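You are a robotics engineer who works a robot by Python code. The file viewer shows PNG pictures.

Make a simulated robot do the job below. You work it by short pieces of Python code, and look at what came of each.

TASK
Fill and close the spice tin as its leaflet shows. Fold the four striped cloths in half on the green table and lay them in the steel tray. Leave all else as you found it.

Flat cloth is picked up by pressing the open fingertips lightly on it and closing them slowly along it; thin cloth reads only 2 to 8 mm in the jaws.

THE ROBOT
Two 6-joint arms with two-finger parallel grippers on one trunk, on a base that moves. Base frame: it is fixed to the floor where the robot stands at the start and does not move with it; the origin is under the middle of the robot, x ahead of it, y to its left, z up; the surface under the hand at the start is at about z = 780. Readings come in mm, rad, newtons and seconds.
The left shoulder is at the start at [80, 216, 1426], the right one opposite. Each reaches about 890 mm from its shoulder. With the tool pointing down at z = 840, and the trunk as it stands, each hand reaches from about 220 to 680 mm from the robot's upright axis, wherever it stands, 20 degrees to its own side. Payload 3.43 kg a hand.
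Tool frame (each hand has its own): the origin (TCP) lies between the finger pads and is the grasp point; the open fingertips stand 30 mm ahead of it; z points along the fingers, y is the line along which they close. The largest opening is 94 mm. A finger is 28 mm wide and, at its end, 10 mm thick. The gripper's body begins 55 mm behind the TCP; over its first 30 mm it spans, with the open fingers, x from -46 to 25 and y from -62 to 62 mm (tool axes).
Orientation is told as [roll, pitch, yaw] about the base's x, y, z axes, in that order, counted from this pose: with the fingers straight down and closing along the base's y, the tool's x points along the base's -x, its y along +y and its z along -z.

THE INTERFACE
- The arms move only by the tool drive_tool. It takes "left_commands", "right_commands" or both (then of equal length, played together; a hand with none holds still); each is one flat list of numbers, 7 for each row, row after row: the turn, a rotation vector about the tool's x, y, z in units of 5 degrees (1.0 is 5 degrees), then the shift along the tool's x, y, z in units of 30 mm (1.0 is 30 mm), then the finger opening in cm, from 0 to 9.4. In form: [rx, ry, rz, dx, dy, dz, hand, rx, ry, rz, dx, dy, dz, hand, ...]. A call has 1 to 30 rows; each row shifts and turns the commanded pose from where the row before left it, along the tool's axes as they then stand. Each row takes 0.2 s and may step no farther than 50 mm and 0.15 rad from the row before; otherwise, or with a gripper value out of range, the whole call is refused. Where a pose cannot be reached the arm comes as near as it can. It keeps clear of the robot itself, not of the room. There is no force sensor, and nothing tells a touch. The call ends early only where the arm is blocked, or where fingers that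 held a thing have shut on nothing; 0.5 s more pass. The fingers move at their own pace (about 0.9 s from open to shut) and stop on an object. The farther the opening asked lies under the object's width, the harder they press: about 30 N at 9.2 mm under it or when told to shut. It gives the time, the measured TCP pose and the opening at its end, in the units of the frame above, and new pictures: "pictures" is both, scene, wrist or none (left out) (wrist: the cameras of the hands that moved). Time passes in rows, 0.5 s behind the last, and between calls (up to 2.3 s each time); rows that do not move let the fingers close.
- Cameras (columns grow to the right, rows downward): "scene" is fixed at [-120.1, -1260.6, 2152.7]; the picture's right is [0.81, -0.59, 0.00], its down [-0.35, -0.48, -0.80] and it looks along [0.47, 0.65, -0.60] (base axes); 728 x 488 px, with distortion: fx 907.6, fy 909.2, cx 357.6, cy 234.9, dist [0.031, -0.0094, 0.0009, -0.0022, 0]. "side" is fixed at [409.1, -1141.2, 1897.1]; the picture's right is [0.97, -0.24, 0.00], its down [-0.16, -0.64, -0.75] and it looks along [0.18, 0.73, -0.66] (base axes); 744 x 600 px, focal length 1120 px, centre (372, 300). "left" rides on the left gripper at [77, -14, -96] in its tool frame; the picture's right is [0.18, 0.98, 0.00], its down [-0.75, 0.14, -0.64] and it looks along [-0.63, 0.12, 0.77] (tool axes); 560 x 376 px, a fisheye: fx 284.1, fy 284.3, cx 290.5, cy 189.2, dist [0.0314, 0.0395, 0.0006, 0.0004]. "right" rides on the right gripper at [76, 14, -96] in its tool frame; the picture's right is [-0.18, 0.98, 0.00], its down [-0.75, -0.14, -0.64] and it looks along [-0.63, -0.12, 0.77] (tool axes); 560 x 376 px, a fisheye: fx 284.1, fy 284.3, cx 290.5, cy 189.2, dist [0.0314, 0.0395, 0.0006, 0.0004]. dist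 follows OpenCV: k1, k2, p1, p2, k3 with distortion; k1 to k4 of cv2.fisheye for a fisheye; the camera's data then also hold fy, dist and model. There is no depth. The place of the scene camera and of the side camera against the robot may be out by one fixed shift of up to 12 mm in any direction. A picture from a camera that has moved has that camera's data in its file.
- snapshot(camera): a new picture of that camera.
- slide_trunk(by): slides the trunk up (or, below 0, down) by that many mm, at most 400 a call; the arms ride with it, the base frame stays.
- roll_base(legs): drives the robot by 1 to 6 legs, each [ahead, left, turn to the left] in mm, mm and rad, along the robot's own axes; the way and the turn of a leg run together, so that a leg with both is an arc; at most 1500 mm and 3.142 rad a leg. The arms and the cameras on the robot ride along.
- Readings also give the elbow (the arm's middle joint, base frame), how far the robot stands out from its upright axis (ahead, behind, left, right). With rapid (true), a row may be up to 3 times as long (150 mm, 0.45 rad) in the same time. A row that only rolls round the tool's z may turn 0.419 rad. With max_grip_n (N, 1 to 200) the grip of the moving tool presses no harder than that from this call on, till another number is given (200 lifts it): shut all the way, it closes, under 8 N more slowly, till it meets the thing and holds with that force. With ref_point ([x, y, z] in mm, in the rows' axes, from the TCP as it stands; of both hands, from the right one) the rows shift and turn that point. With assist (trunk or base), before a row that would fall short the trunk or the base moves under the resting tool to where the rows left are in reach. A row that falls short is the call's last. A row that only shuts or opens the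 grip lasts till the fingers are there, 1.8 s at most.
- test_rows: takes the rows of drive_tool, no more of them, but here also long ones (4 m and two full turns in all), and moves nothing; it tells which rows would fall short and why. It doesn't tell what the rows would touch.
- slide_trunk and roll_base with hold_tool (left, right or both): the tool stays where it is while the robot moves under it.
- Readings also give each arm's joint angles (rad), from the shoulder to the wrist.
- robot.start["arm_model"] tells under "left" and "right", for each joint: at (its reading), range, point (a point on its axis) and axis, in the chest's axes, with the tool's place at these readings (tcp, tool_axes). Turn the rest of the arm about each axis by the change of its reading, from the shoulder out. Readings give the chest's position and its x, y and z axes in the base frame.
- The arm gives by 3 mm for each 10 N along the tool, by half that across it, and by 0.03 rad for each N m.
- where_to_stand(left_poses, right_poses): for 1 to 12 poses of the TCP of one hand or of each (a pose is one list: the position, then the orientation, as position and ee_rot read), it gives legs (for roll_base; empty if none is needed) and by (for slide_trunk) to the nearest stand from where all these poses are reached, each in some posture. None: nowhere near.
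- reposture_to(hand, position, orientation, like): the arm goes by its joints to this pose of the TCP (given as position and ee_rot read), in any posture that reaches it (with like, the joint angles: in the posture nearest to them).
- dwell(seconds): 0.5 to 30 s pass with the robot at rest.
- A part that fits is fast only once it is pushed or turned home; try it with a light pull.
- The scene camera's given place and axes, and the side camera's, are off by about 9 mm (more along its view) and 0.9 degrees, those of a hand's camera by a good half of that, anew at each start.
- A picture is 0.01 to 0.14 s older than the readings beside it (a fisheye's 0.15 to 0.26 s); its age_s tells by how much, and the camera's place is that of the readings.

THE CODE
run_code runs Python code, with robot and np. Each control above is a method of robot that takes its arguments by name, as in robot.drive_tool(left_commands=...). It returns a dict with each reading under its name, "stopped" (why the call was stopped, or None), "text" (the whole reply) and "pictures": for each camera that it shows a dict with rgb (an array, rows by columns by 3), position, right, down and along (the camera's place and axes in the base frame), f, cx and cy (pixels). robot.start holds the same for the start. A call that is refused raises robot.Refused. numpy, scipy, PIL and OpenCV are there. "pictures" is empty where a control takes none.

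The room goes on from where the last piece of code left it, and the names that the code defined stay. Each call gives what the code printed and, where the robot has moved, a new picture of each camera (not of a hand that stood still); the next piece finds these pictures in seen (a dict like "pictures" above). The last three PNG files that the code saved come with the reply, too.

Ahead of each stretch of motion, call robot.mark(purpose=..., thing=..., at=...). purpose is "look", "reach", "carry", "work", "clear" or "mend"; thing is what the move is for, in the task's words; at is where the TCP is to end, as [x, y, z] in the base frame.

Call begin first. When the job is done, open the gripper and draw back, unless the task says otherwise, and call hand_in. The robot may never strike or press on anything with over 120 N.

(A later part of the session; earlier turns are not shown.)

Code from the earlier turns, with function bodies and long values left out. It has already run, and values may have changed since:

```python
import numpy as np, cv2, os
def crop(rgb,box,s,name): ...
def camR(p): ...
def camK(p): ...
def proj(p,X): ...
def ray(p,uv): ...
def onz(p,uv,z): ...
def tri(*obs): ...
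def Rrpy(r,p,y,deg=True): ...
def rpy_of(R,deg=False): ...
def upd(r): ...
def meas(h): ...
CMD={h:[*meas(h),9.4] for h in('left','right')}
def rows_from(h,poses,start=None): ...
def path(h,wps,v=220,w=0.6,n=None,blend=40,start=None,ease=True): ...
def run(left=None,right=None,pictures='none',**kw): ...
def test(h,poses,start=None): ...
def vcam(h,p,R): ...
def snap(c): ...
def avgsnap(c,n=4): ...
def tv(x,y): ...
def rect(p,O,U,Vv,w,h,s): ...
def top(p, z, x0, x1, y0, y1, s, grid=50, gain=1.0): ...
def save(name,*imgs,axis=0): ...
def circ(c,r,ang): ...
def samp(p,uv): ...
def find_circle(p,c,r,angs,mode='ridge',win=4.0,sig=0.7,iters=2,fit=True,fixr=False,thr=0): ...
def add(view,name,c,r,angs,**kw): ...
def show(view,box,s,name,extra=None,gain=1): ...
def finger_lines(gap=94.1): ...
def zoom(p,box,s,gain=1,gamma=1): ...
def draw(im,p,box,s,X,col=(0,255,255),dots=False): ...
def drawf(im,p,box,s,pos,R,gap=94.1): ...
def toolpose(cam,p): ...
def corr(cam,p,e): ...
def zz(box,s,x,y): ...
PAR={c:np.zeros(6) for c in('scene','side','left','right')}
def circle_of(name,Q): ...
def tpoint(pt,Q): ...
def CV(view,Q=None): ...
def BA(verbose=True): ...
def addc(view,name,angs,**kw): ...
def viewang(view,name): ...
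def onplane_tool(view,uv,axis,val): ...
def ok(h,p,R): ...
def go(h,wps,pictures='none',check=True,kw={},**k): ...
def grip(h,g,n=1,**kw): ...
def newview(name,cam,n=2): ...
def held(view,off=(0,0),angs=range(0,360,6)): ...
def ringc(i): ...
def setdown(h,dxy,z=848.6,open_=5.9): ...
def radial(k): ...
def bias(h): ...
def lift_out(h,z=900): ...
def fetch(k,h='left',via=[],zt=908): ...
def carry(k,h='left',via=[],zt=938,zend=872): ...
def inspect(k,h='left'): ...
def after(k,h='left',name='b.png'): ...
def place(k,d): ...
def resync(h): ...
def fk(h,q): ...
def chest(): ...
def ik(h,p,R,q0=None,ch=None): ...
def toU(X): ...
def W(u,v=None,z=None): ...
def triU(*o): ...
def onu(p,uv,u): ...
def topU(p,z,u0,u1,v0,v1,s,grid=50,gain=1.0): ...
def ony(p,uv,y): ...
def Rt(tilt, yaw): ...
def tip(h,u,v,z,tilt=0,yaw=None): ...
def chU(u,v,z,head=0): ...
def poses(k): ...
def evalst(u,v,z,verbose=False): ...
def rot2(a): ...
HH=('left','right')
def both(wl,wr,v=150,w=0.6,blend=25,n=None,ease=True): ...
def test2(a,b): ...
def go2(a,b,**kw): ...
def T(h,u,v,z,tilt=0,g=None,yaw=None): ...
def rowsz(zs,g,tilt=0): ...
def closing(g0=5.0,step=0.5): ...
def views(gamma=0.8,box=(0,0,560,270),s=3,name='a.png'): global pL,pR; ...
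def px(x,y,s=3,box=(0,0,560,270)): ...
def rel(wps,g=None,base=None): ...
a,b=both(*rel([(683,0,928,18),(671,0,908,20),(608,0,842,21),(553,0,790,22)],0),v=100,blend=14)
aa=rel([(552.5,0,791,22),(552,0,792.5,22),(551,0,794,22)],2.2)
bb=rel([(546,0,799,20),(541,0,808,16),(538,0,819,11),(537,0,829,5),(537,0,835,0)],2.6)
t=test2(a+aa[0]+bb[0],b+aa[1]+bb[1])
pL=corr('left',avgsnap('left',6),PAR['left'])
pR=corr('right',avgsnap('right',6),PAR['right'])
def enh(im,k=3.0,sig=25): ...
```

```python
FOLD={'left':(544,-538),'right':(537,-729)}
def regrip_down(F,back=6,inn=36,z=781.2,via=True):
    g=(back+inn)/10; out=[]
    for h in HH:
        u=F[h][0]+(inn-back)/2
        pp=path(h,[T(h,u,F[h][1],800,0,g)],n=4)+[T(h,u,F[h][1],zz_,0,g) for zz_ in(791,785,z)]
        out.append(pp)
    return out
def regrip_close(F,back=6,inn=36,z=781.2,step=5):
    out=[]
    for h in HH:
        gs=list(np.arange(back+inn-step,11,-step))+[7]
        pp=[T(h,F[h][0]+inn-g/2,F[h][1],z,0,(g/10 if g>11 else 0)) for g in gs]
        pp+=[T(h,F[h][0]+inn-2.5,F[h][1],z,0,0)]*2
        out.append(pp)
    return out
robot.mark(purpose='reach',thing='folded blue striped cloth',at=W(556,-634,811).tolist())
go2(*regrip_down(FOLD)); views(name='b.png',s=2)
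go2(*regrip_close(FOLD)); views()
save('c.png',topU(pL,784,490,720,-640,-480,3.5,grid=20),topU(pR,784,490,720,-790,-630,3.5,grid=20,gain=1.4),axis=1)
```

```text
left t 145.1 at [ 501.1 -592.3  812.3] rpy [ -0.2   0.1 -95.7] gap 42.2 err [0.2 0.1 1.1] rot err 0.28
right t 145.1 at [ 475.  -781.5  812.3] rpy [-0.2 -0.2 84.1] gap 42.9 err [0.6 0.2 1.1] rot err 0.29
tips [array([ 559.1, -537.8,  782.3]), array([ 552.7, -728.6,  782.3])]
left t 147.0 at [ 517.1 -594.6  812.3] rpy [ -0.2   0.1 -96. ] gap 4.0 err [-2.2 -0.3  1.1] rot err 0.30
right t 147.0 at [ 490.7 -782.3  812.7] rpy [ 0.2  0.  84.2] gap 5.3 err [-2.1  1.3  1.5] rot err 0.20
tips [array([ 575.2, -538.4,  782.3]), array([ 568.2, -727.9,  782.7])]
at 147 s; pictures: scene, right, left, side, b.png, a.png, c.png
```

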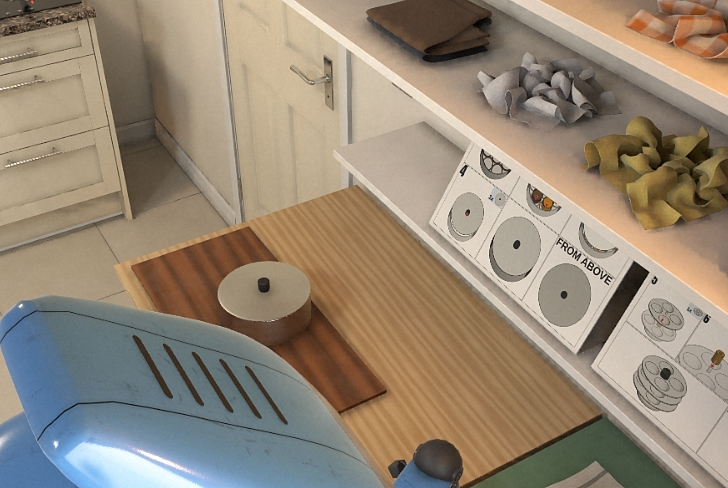

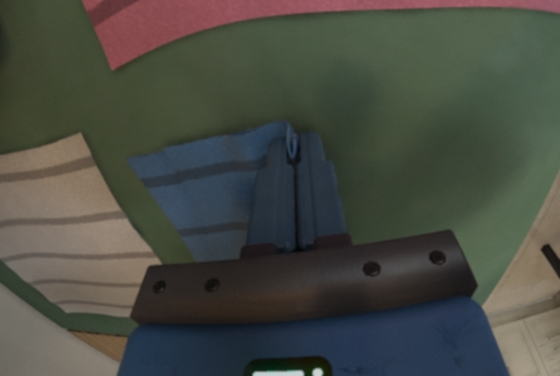

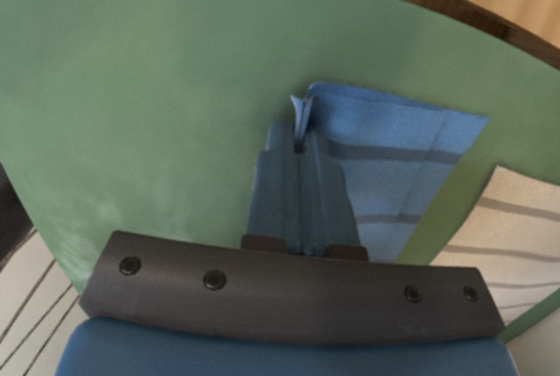

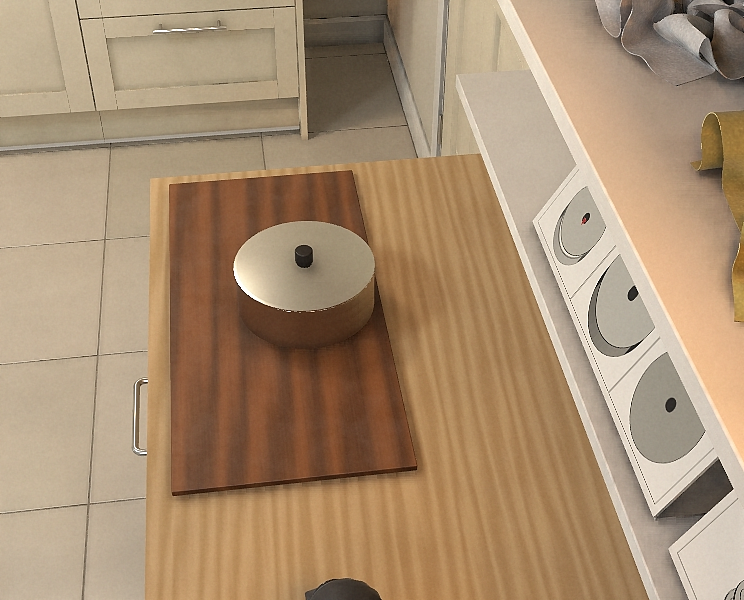

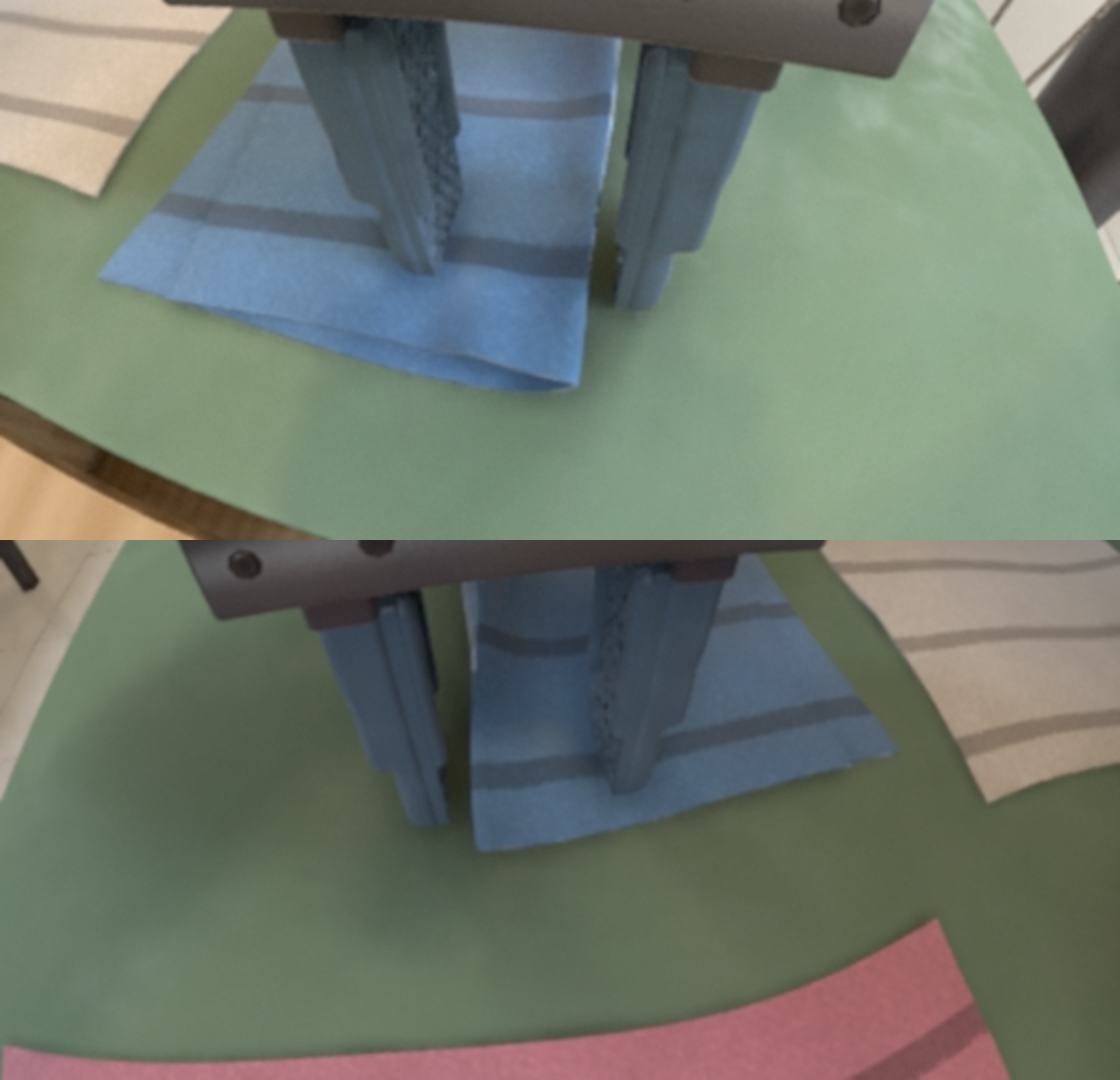

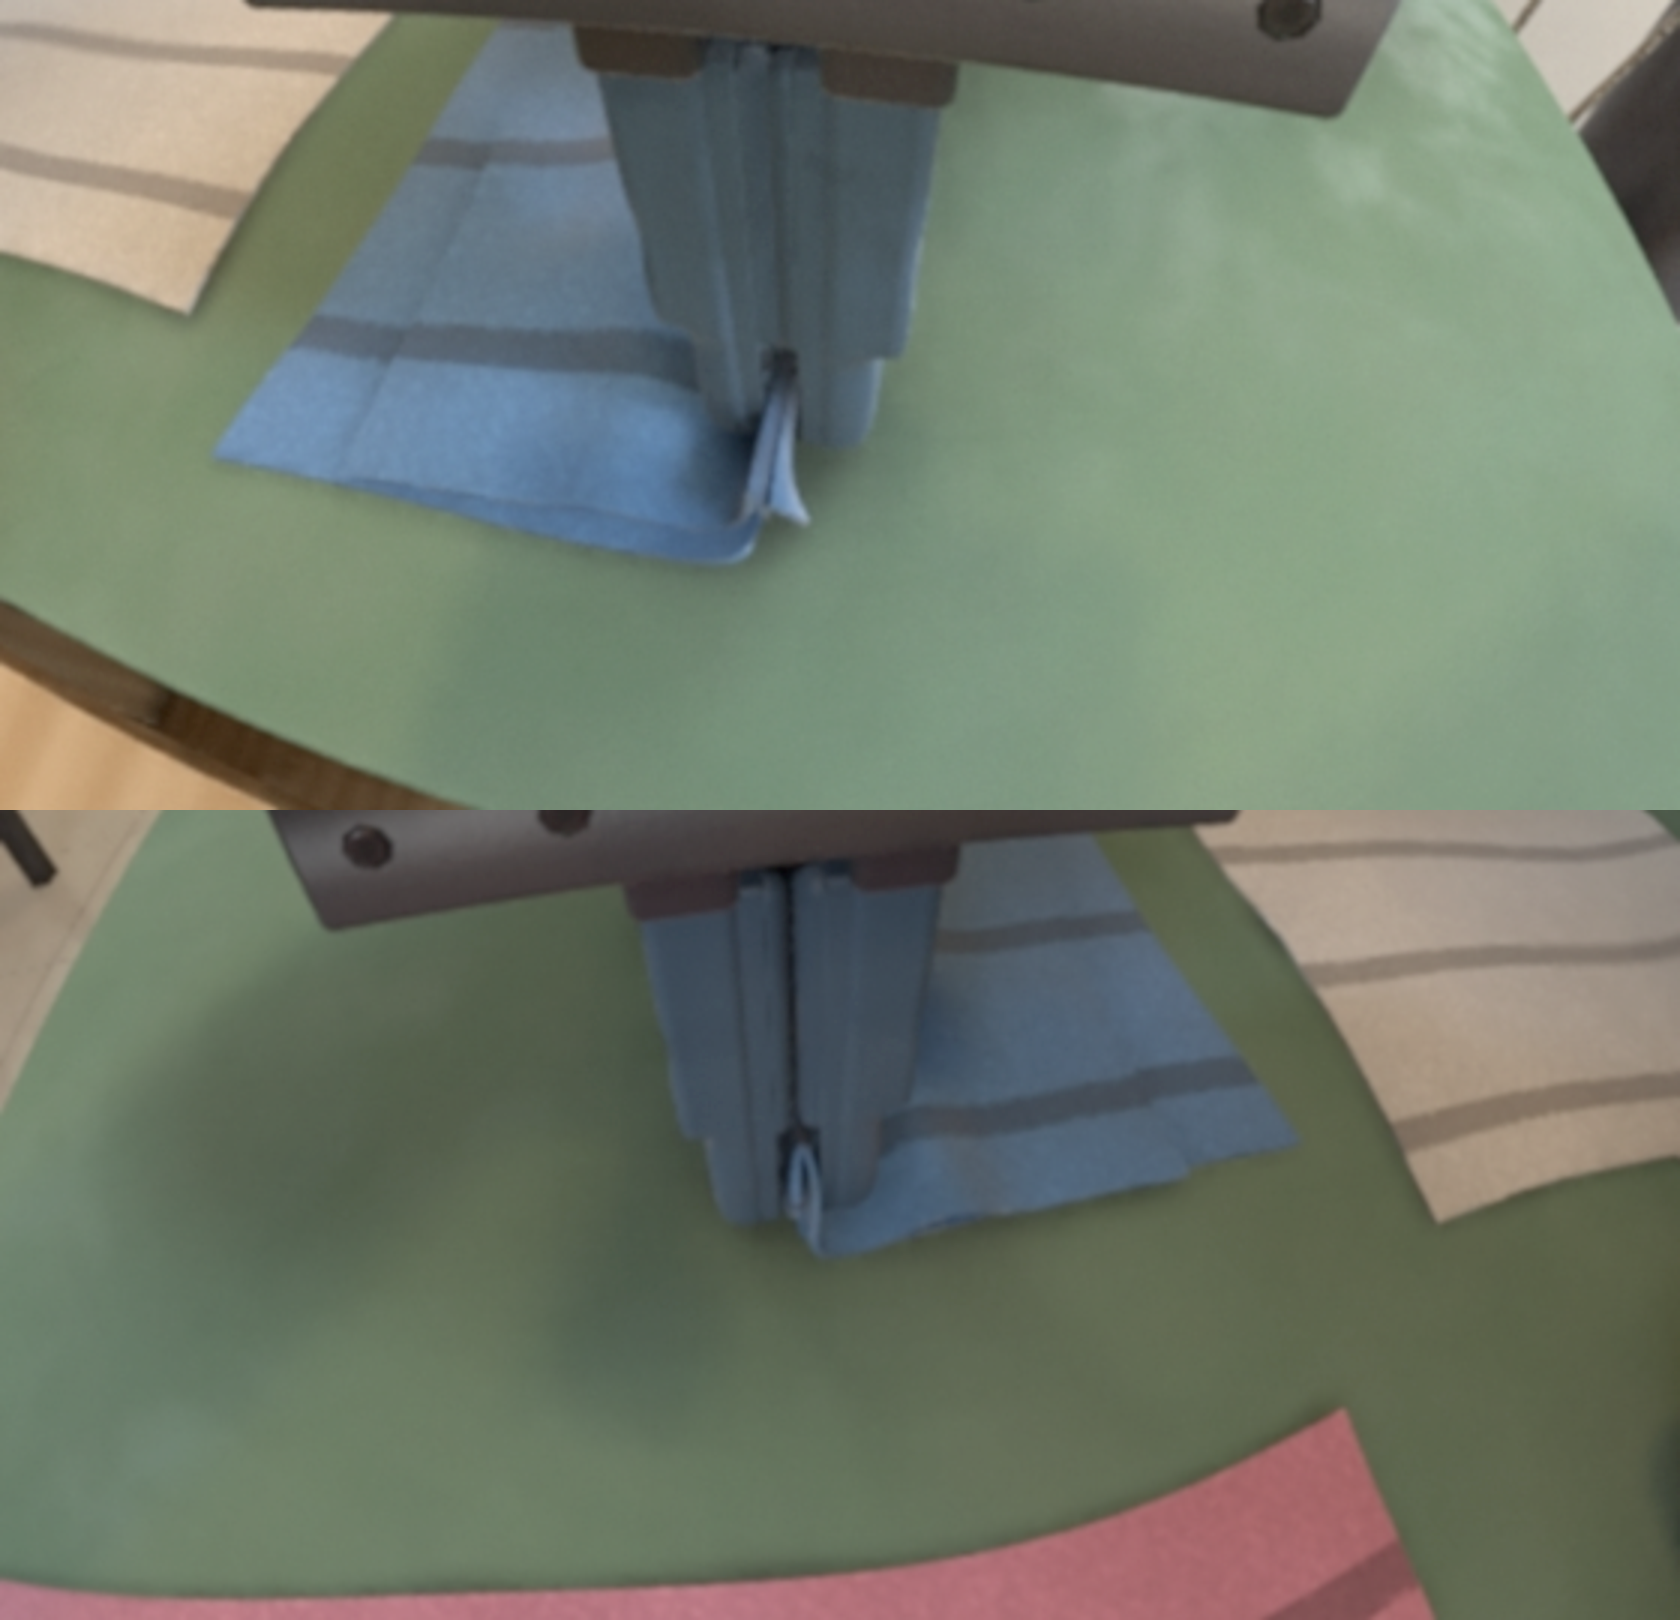

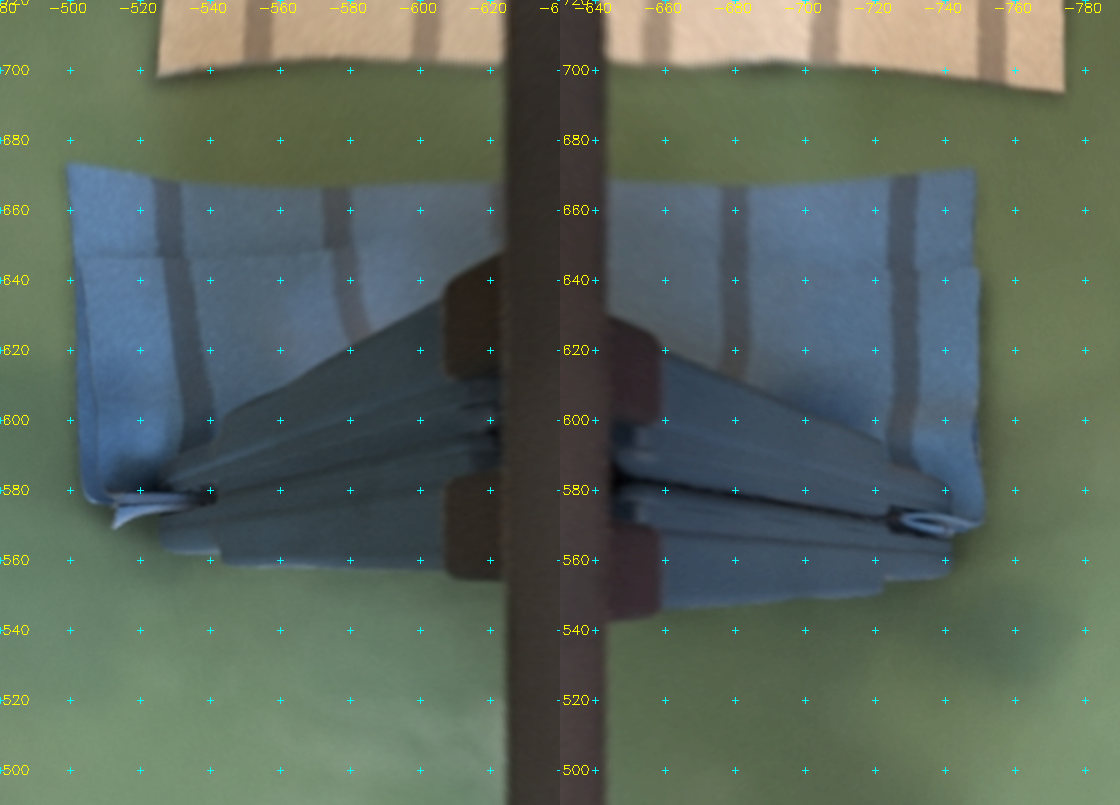

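```python
HULL=[((x,y,z),0) for x in(-46,30) for y in(-64,64) for z in(-50,-85)]+[((x,y,-125),0) for x in(-50,30) for y in(-55,55)]+[((0,0,-150),50),((0,0,-205),62),((95,0,-110),35)]
def shelf_clear(poses):
    m=1e9;wall=1e9
    for p,R,g in poses:
        for q,r in HULL:
            X=toU(p+R@np.array(q,float)); du=max(0,818-X[0]); dz=max(0,1089-X[2]); m=min(m,np.hypot(du,dz)-r); wall=min(wall,X[1]+1432-r)
    return round(m),round(wall)
def here():
    return {h:tuple(toU(CMD[h][0]+30*CMD[h][1][:,2])[:2]) for h in HH}
B=here(); vc=np.mean([B[h][1] for h in HH]); print(B,vc)
TV=-1023
a,b=both(*rel([(595,0,830,3),(630,-15,905,12),(690,(TV-vc)*0.6,935,25),(800,TV-vc,935,38)],0,B),v=170,blend=40)
print(len(a),shelf_clear(a),shelf_clear(b))
robot.mark(purpose='carry',thing='folded blue striped cloth',at=W(775,TV,815).tolist())
if shelf_clear(a)[0]>15 and go2(a,b):
    views(); save('b.png',topU(pL,821,660,1000,-1250,-800,1.9,grid=20),topU(pR,821,660,1000,-1250,-800,1.9,grid=20,gain=1.4),axis=1)
```

```text
{'left': (np.float64(577.5), np.float64(-538.0)), 'right': (np.float64(570.5), np.float64(-729.0))} -633.5
18 (42, 442) (48, 184)
left t 151.1 at [  685.8 -1003.3   957.2] rpy [ 37.7   0.  -96.1] gap 3.6 err [-0.1 -0.3 -1.4] rot err 0.36
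right t 151.1 at [  660.1 -1192.9   957.1] rpy [-37.6   0.1  84.3] gap 3.0 err [ 0.7 -0.6 -1.5] rot err 0.46
tips [array([ 803.3, -927.8,  933.5]), array([  797.1, -1119. ,   933.3])]
at 152 s; pictures: scene, right, left, side, a.png, b.png
```

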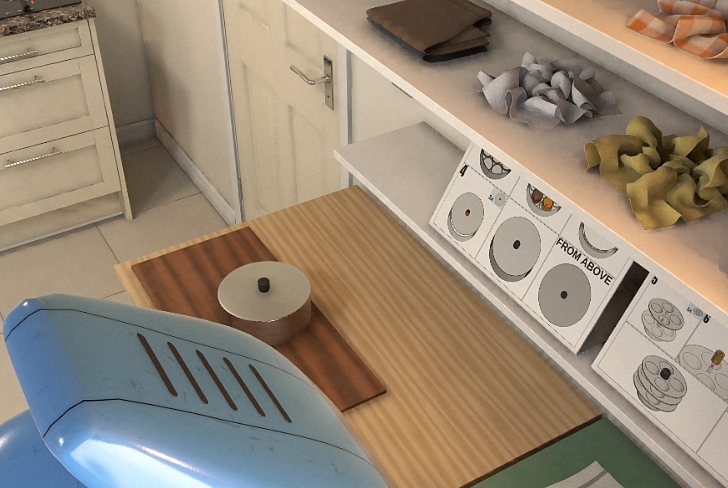

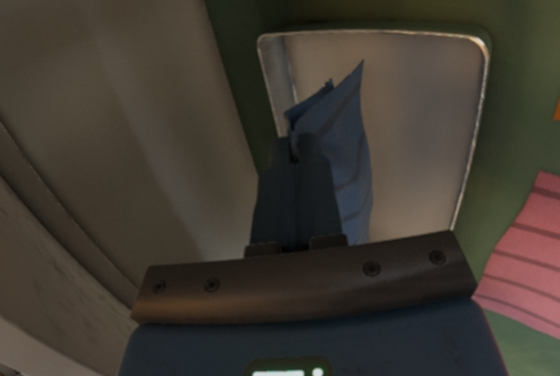

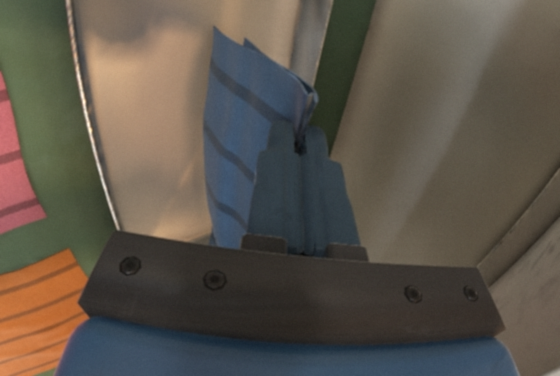

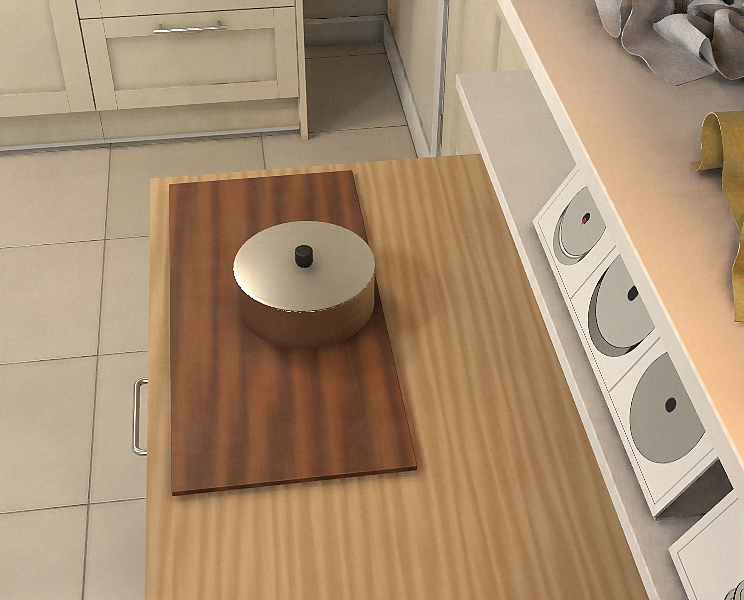

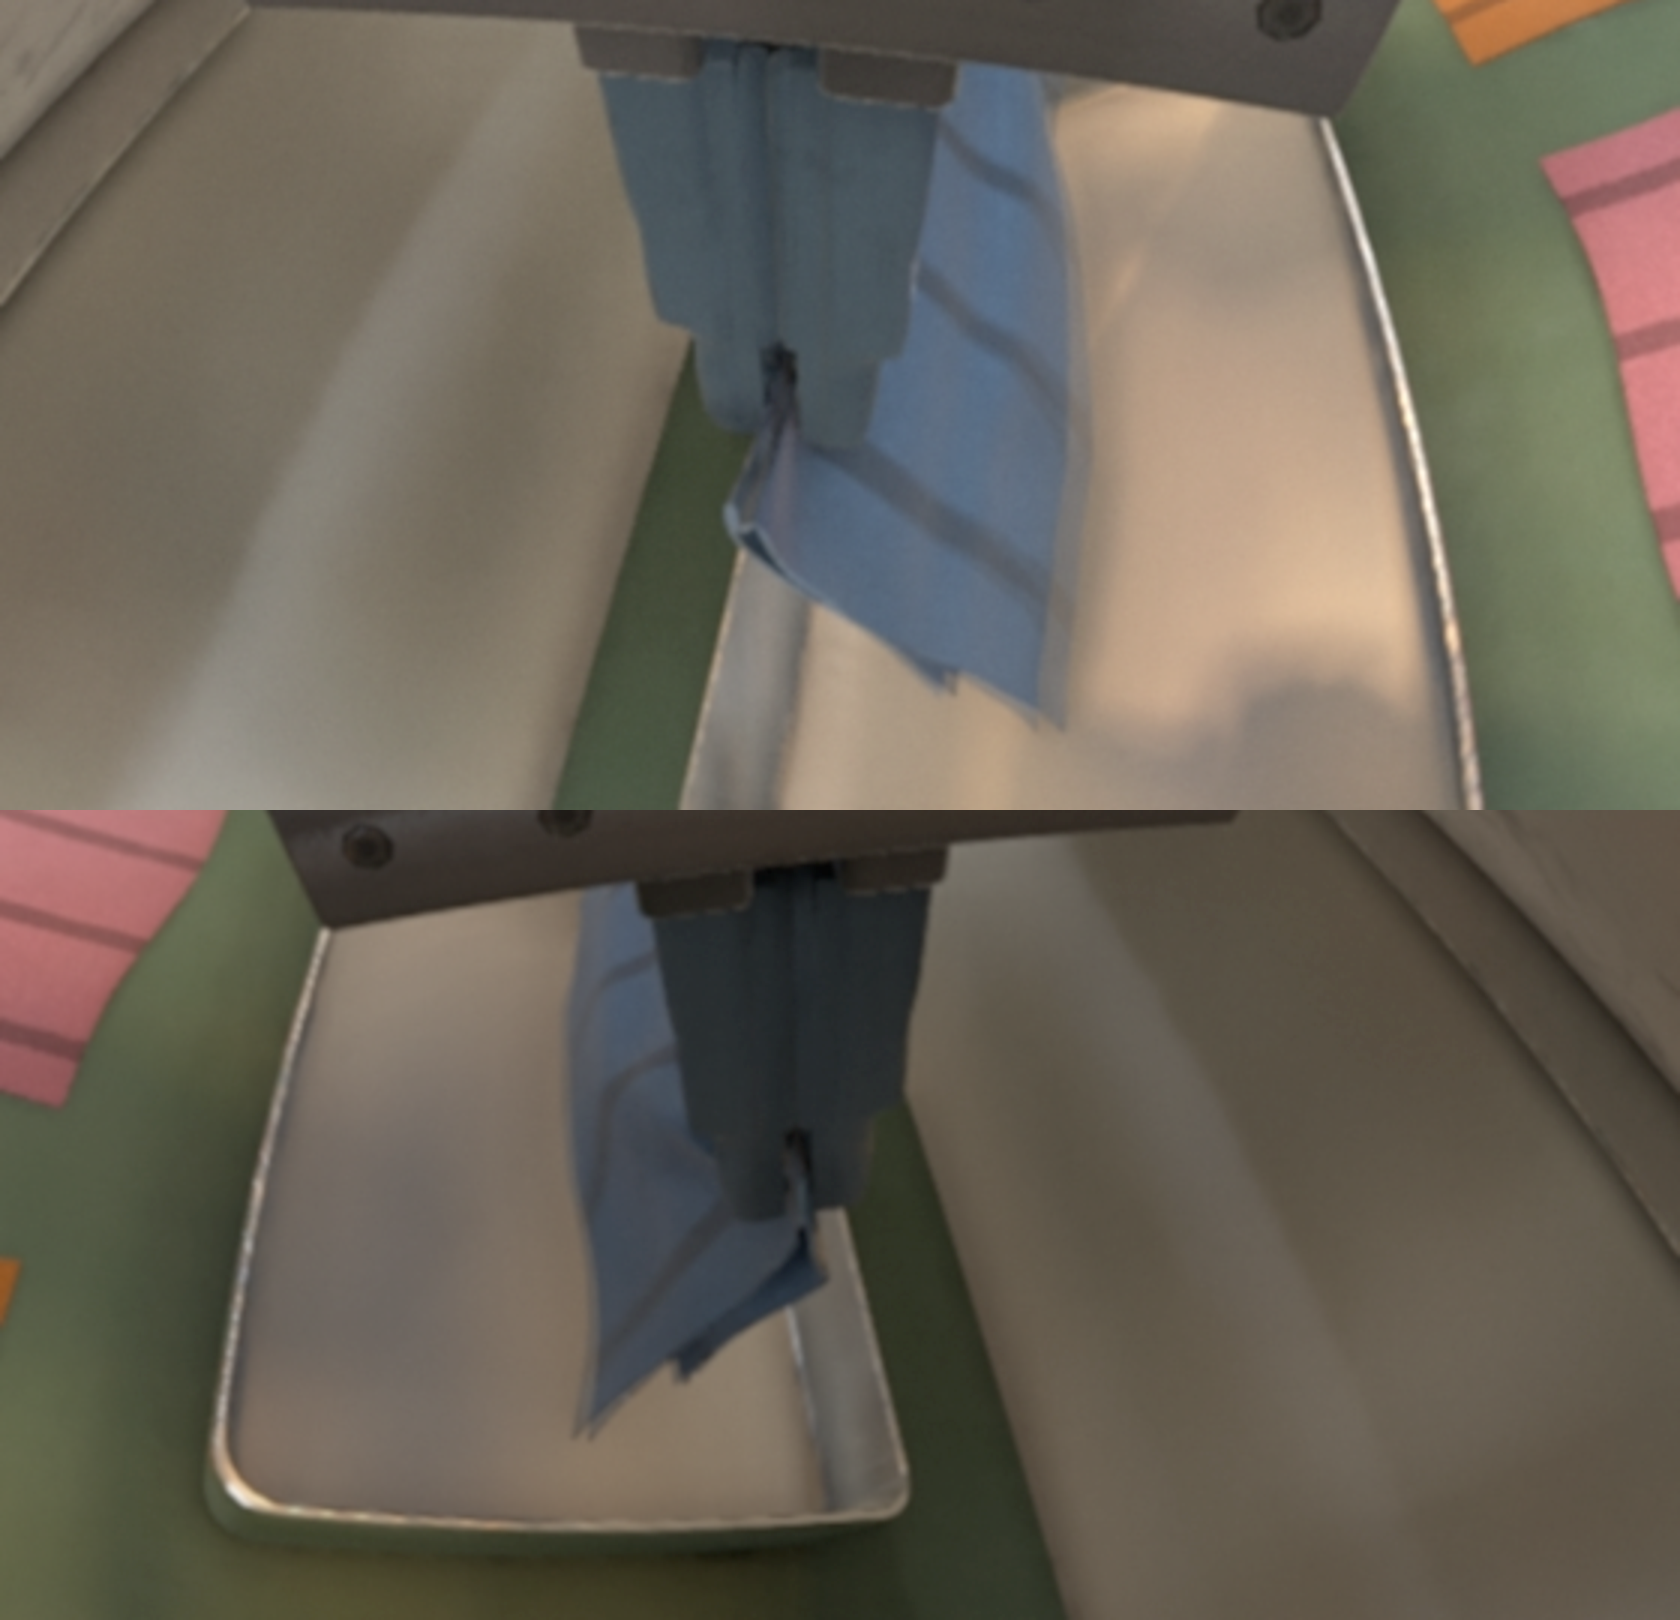

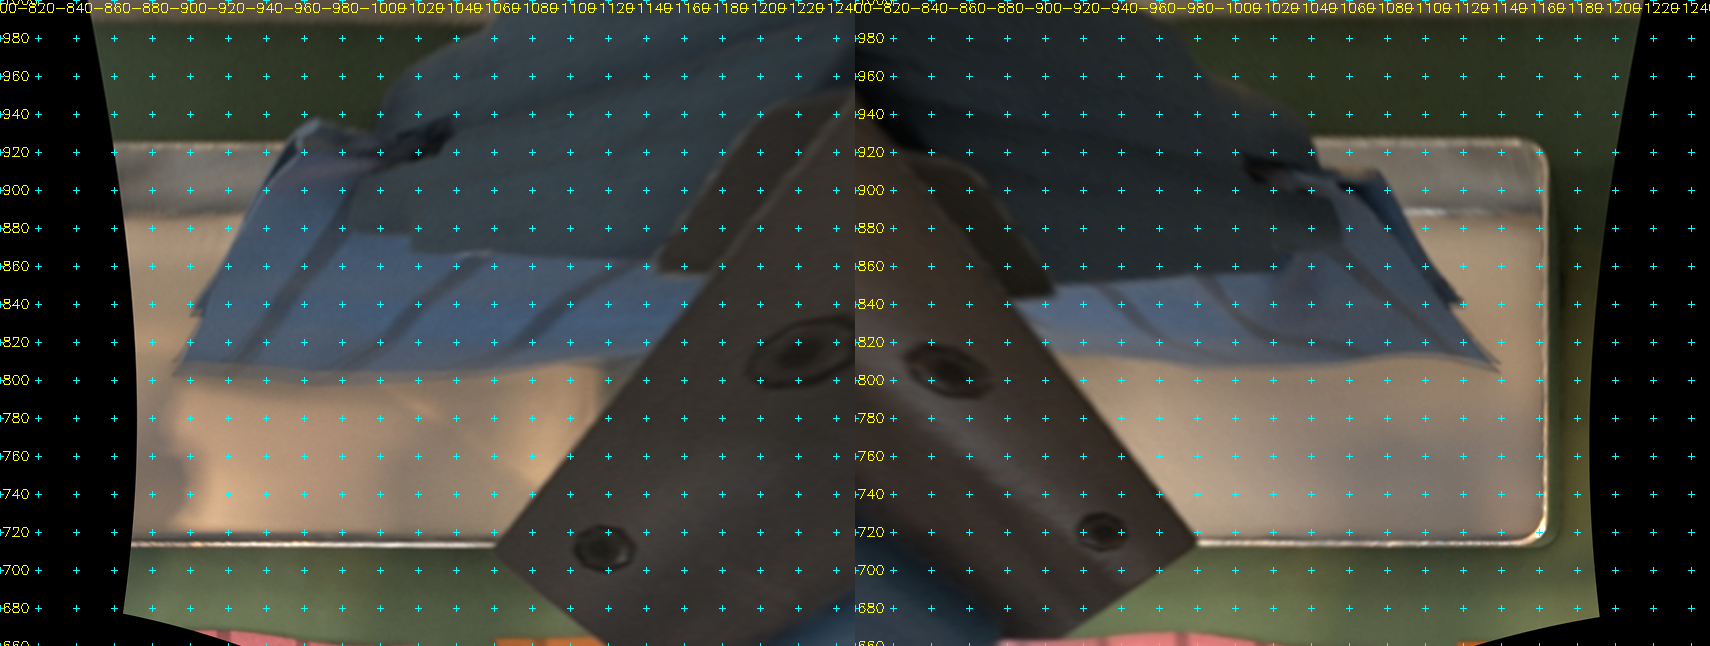

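```python
TV=-1005
B=here(); vc=np.mean([B[h][1] for h in HH]); dv=TV-vc
a,b=both(*rel([(872,dv,915,42),(893,dv,903,43),(882,dv,886,41),(835,dv,838,31),(792,dv,798,21)],0,B),v=100,blend=14)
print(len(a),shelf_clear(a),shelf_clear(b))
def release_rows(B,dv,z0,u0=792):
    out=[[],[]]
    for du,dz,tl,g in((-4,1,21,1.3),(-9,3,21,2.2),(-14,5,21,3.0),(-17,6,21,3.6),(-18,7,21,3.8),(-19,12,21,3.8),(-22,28,22,3.8),(-26,50,23,3.8),(-30,72,24,3.8),(-32,84,25,3.8)):
        rr=rel([(u0+du,dv,z0+dz,tl)],g,B)
        for i in(0,1): out[i]+=rr[i]
    return out
ra,rb=release_rows(B,dv,798)
t=test2(a+ra,b+rb); print(t)
if t.startswith('every') and shelf_clear(a)[0]>12:
    go2(a,b); views(name='c.png',s=2)
    robot.mark(purpose='clear',thing='folded blue striped cloth',at=W(750,TV,910).tolist())
    go2(ra,rb); views()
    save('b.png',topU(pL,786,700,940,-1070,-830,3.5,grid=20),topU(pR,786,700,940,-1180,-940,3.5,grid=20,gain=1.4),axis=1)
```

```text
14 (22, 445) (27, 186)
every row is in reach
left t 155.7 at [ 687.  -985.4  824.9] rpy [ 21.   -0.1 -95.9] gap 3.6 err [-0.4 -0.3 -1.1] rot err 0.12
right t 155.7 at [  661.2 -1174.5   824.4] rpy [-20.8   0.2  84.3] gap 3.0 err [ 0.3 -0.1 -1.6] rot err 0.35
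tips [array([ 795.1, -909.9,  796.9]), array([  788.7, -1100.7,   796.4])]
left t 158.9 at [ 653.  -981.8  908. ] rpy [ 25.   -0.2 -95.9] gap 38.9 err [-0.7 -0.2 -1.2] rot err 0.23
right t 158.9 at [  627.8 -1171.8   907.9] rpy [-25.1   0.   84.3] gap 38.9 err [ 0.6 -0.9 -1.3] rot err 0.19
tips [array([ 762.8, -909.9,  880.8]), array([  757.3, -1101.3,   880.7])]
at 159 s; pictures: scene, right, left, side, c.png, a.png, b.png
```

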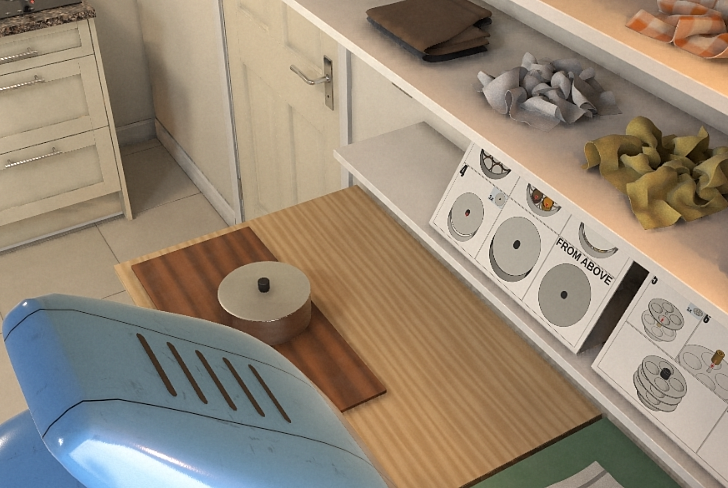

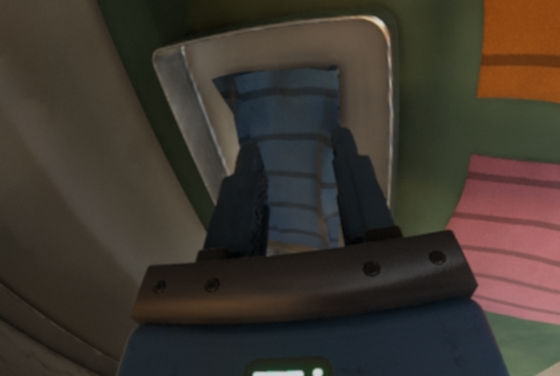

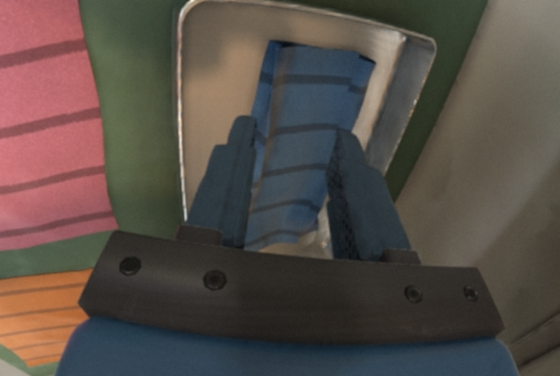

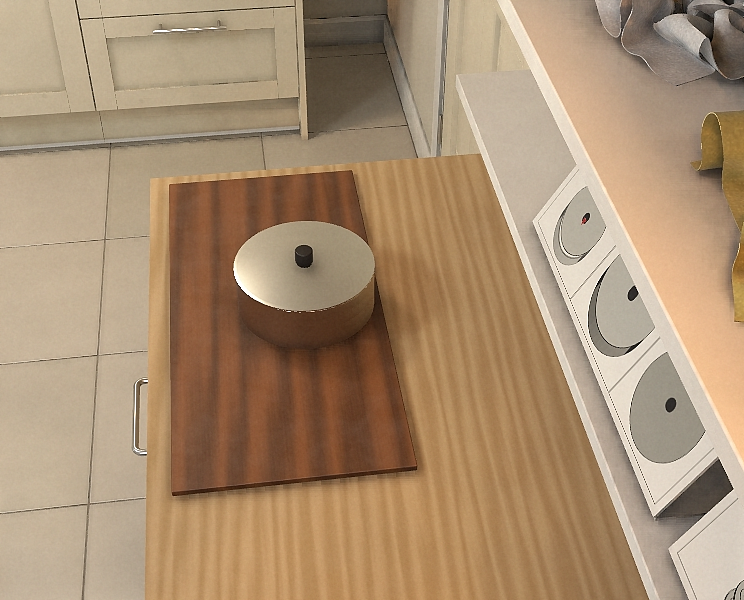

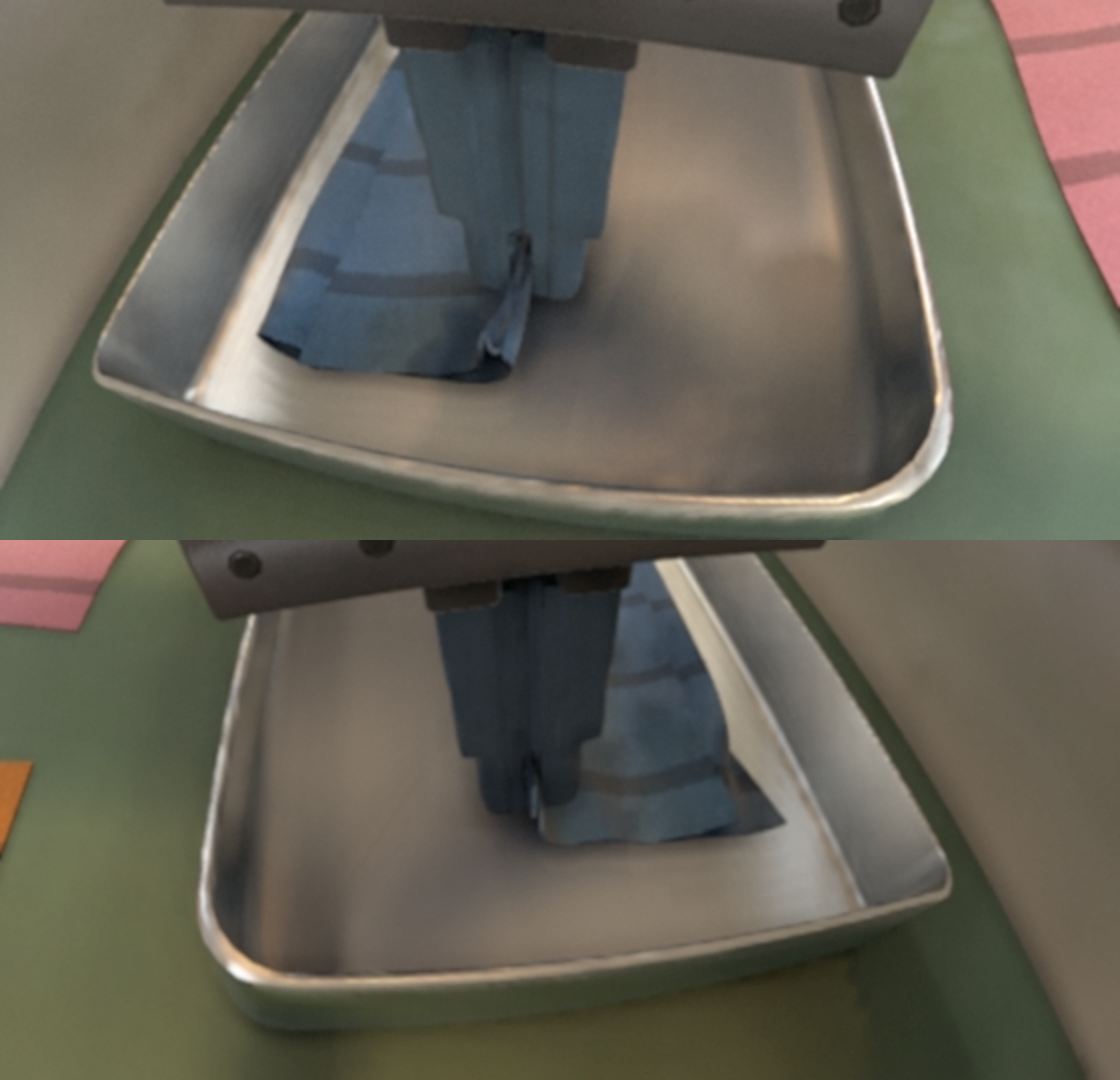

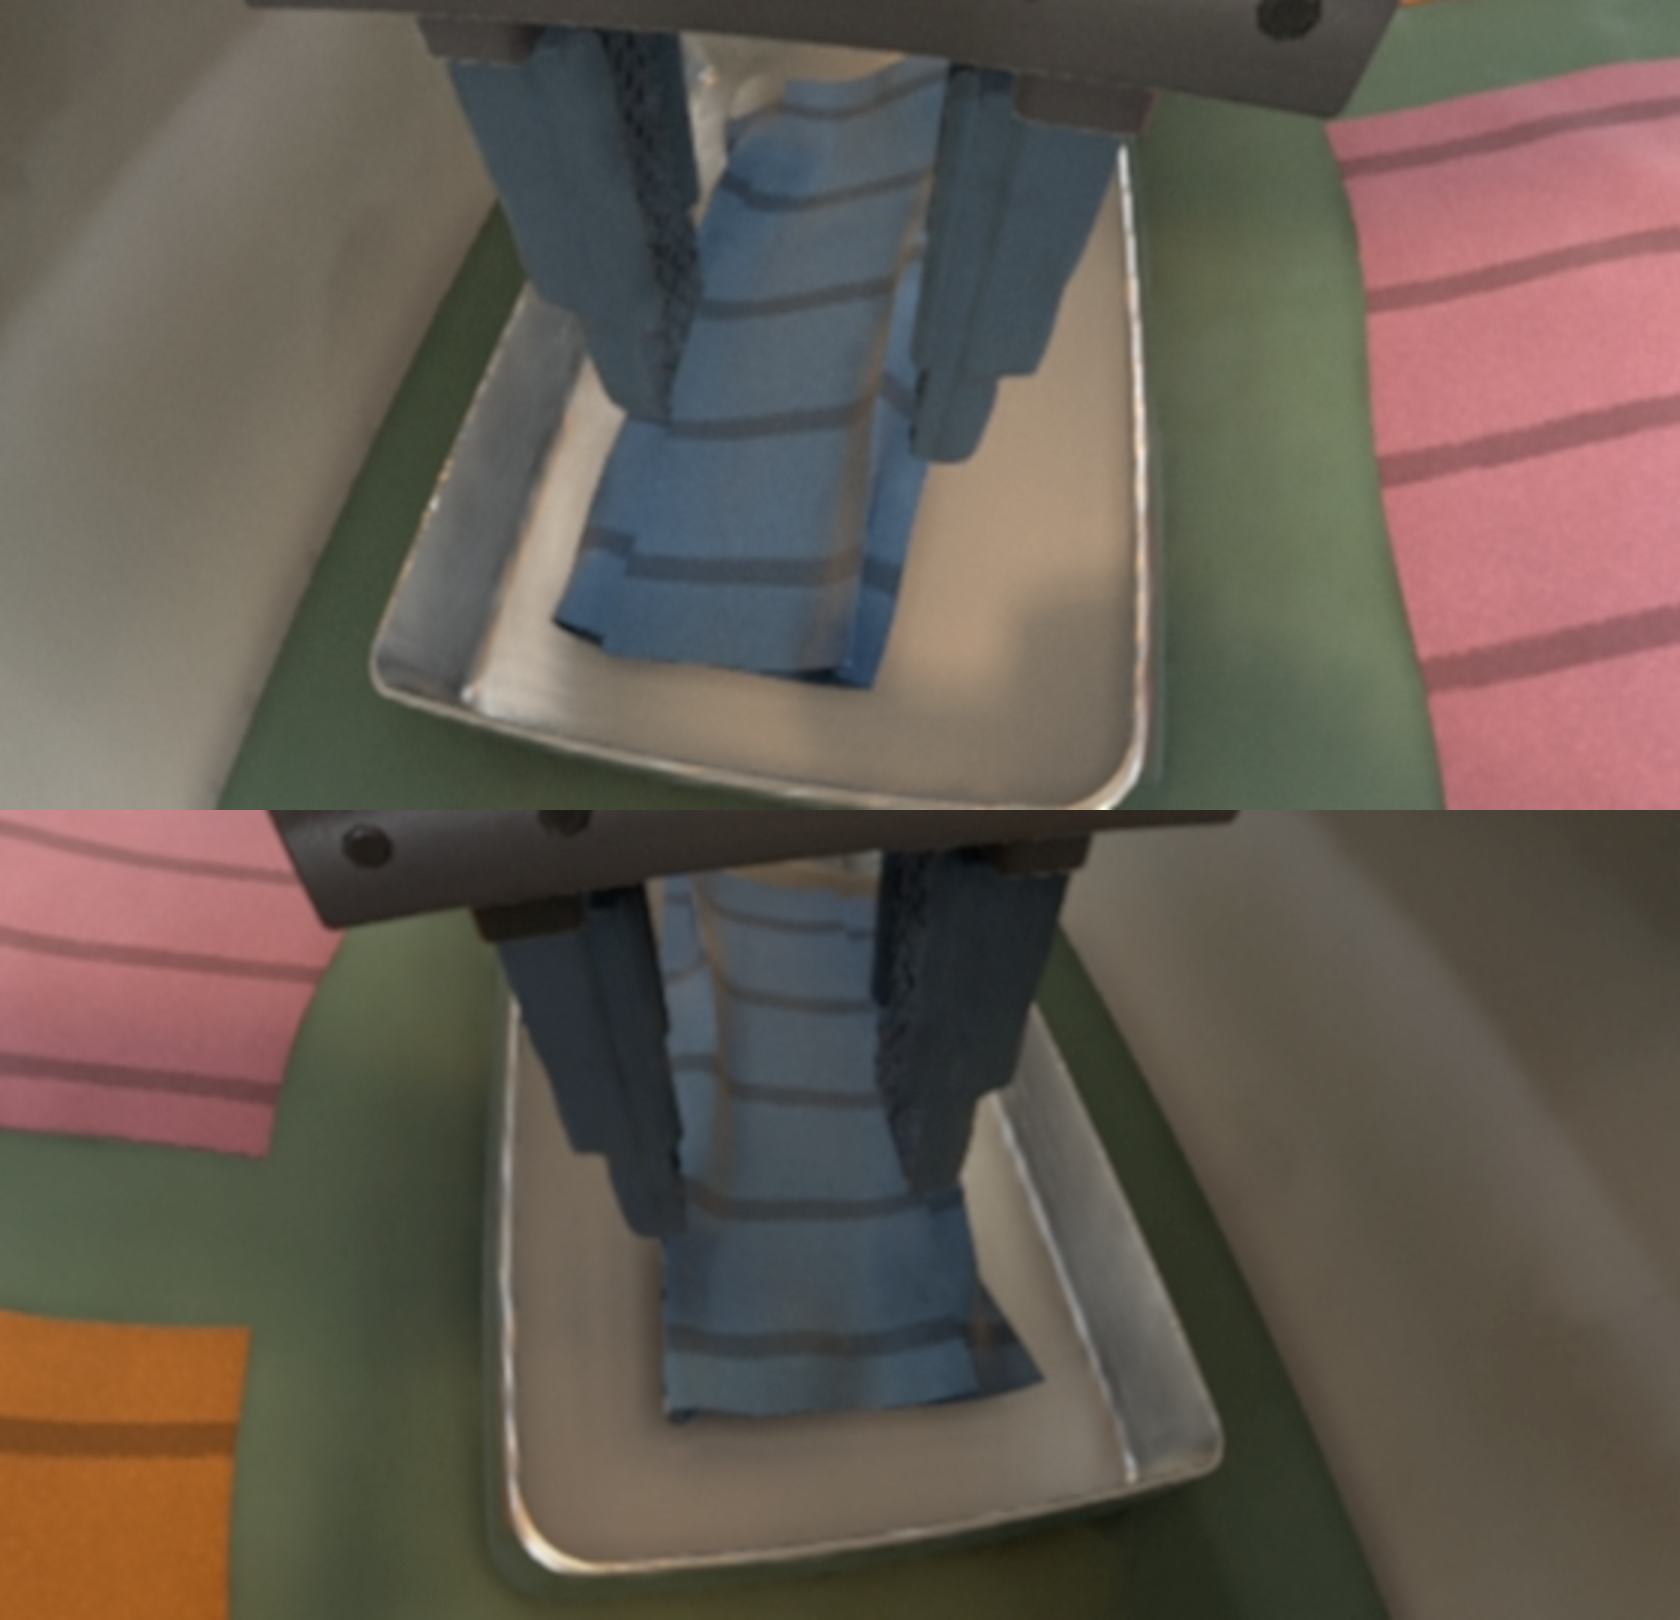

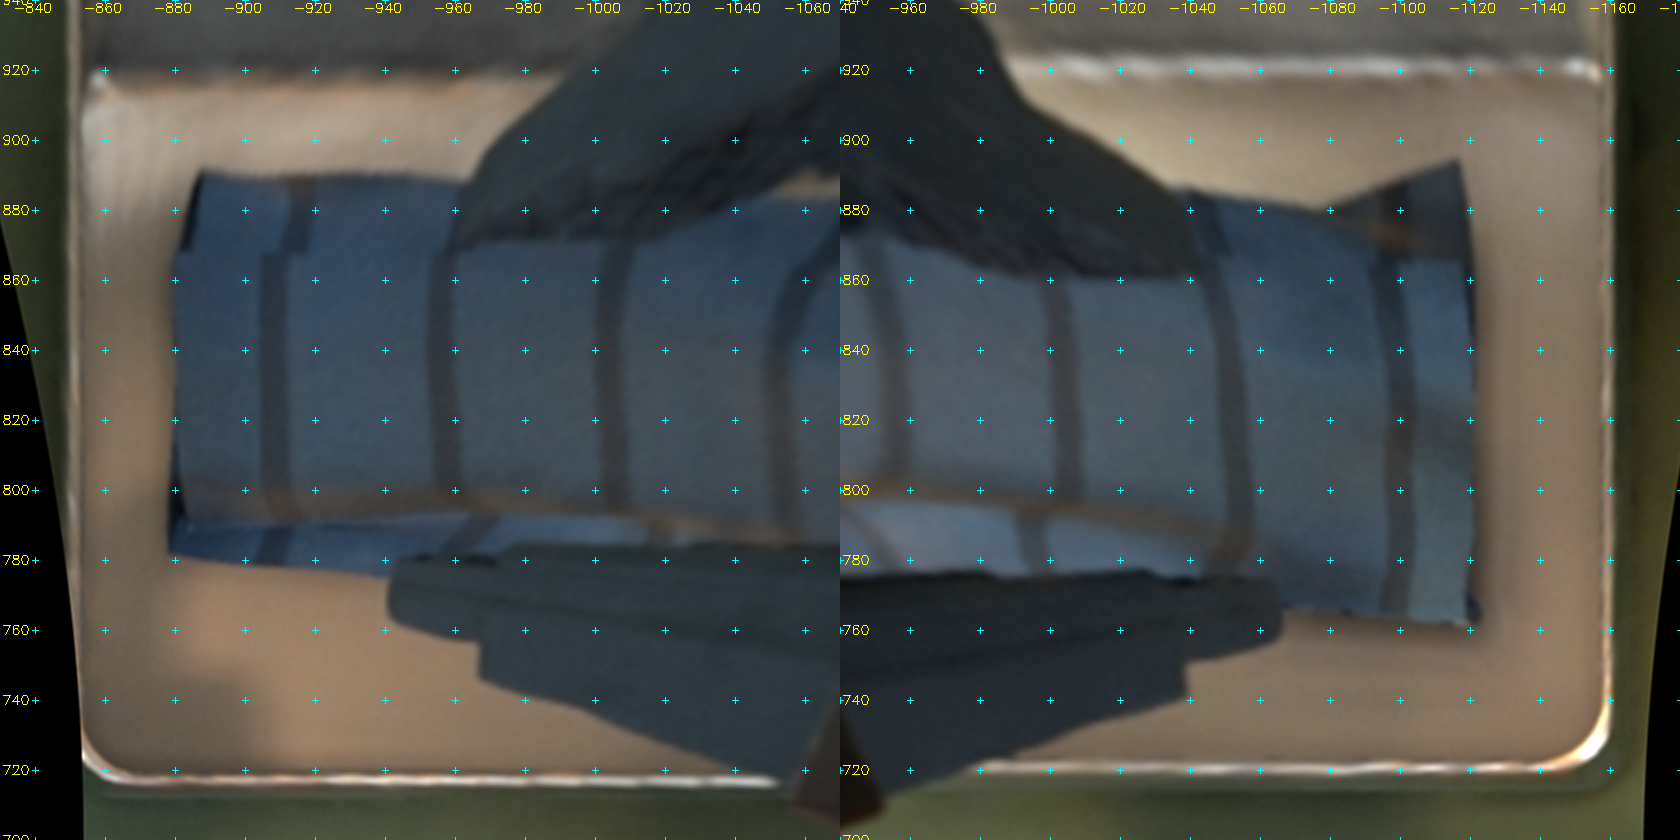

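```python
pL=corr('left',avgsnap('left',6),PAR['left']); pR=corr('right',avgsnap('right',6),PAR['right'])
save('a.png',enh(zoom(pL,(225,25,385,260),5,gamma=0.7)[::-1,::-1],2,20),enh(zoom(pR,(200,50,360,285),5,gamma=0.6)[::-1,::-1],2,20),axis=1)
print(toU(pL['position']),toU(pR['position']))
```

```text
[ 696.9 -838.   985.7] [  689.3 -1187.3   996.2]
at 159 s; pictures: a.png
```

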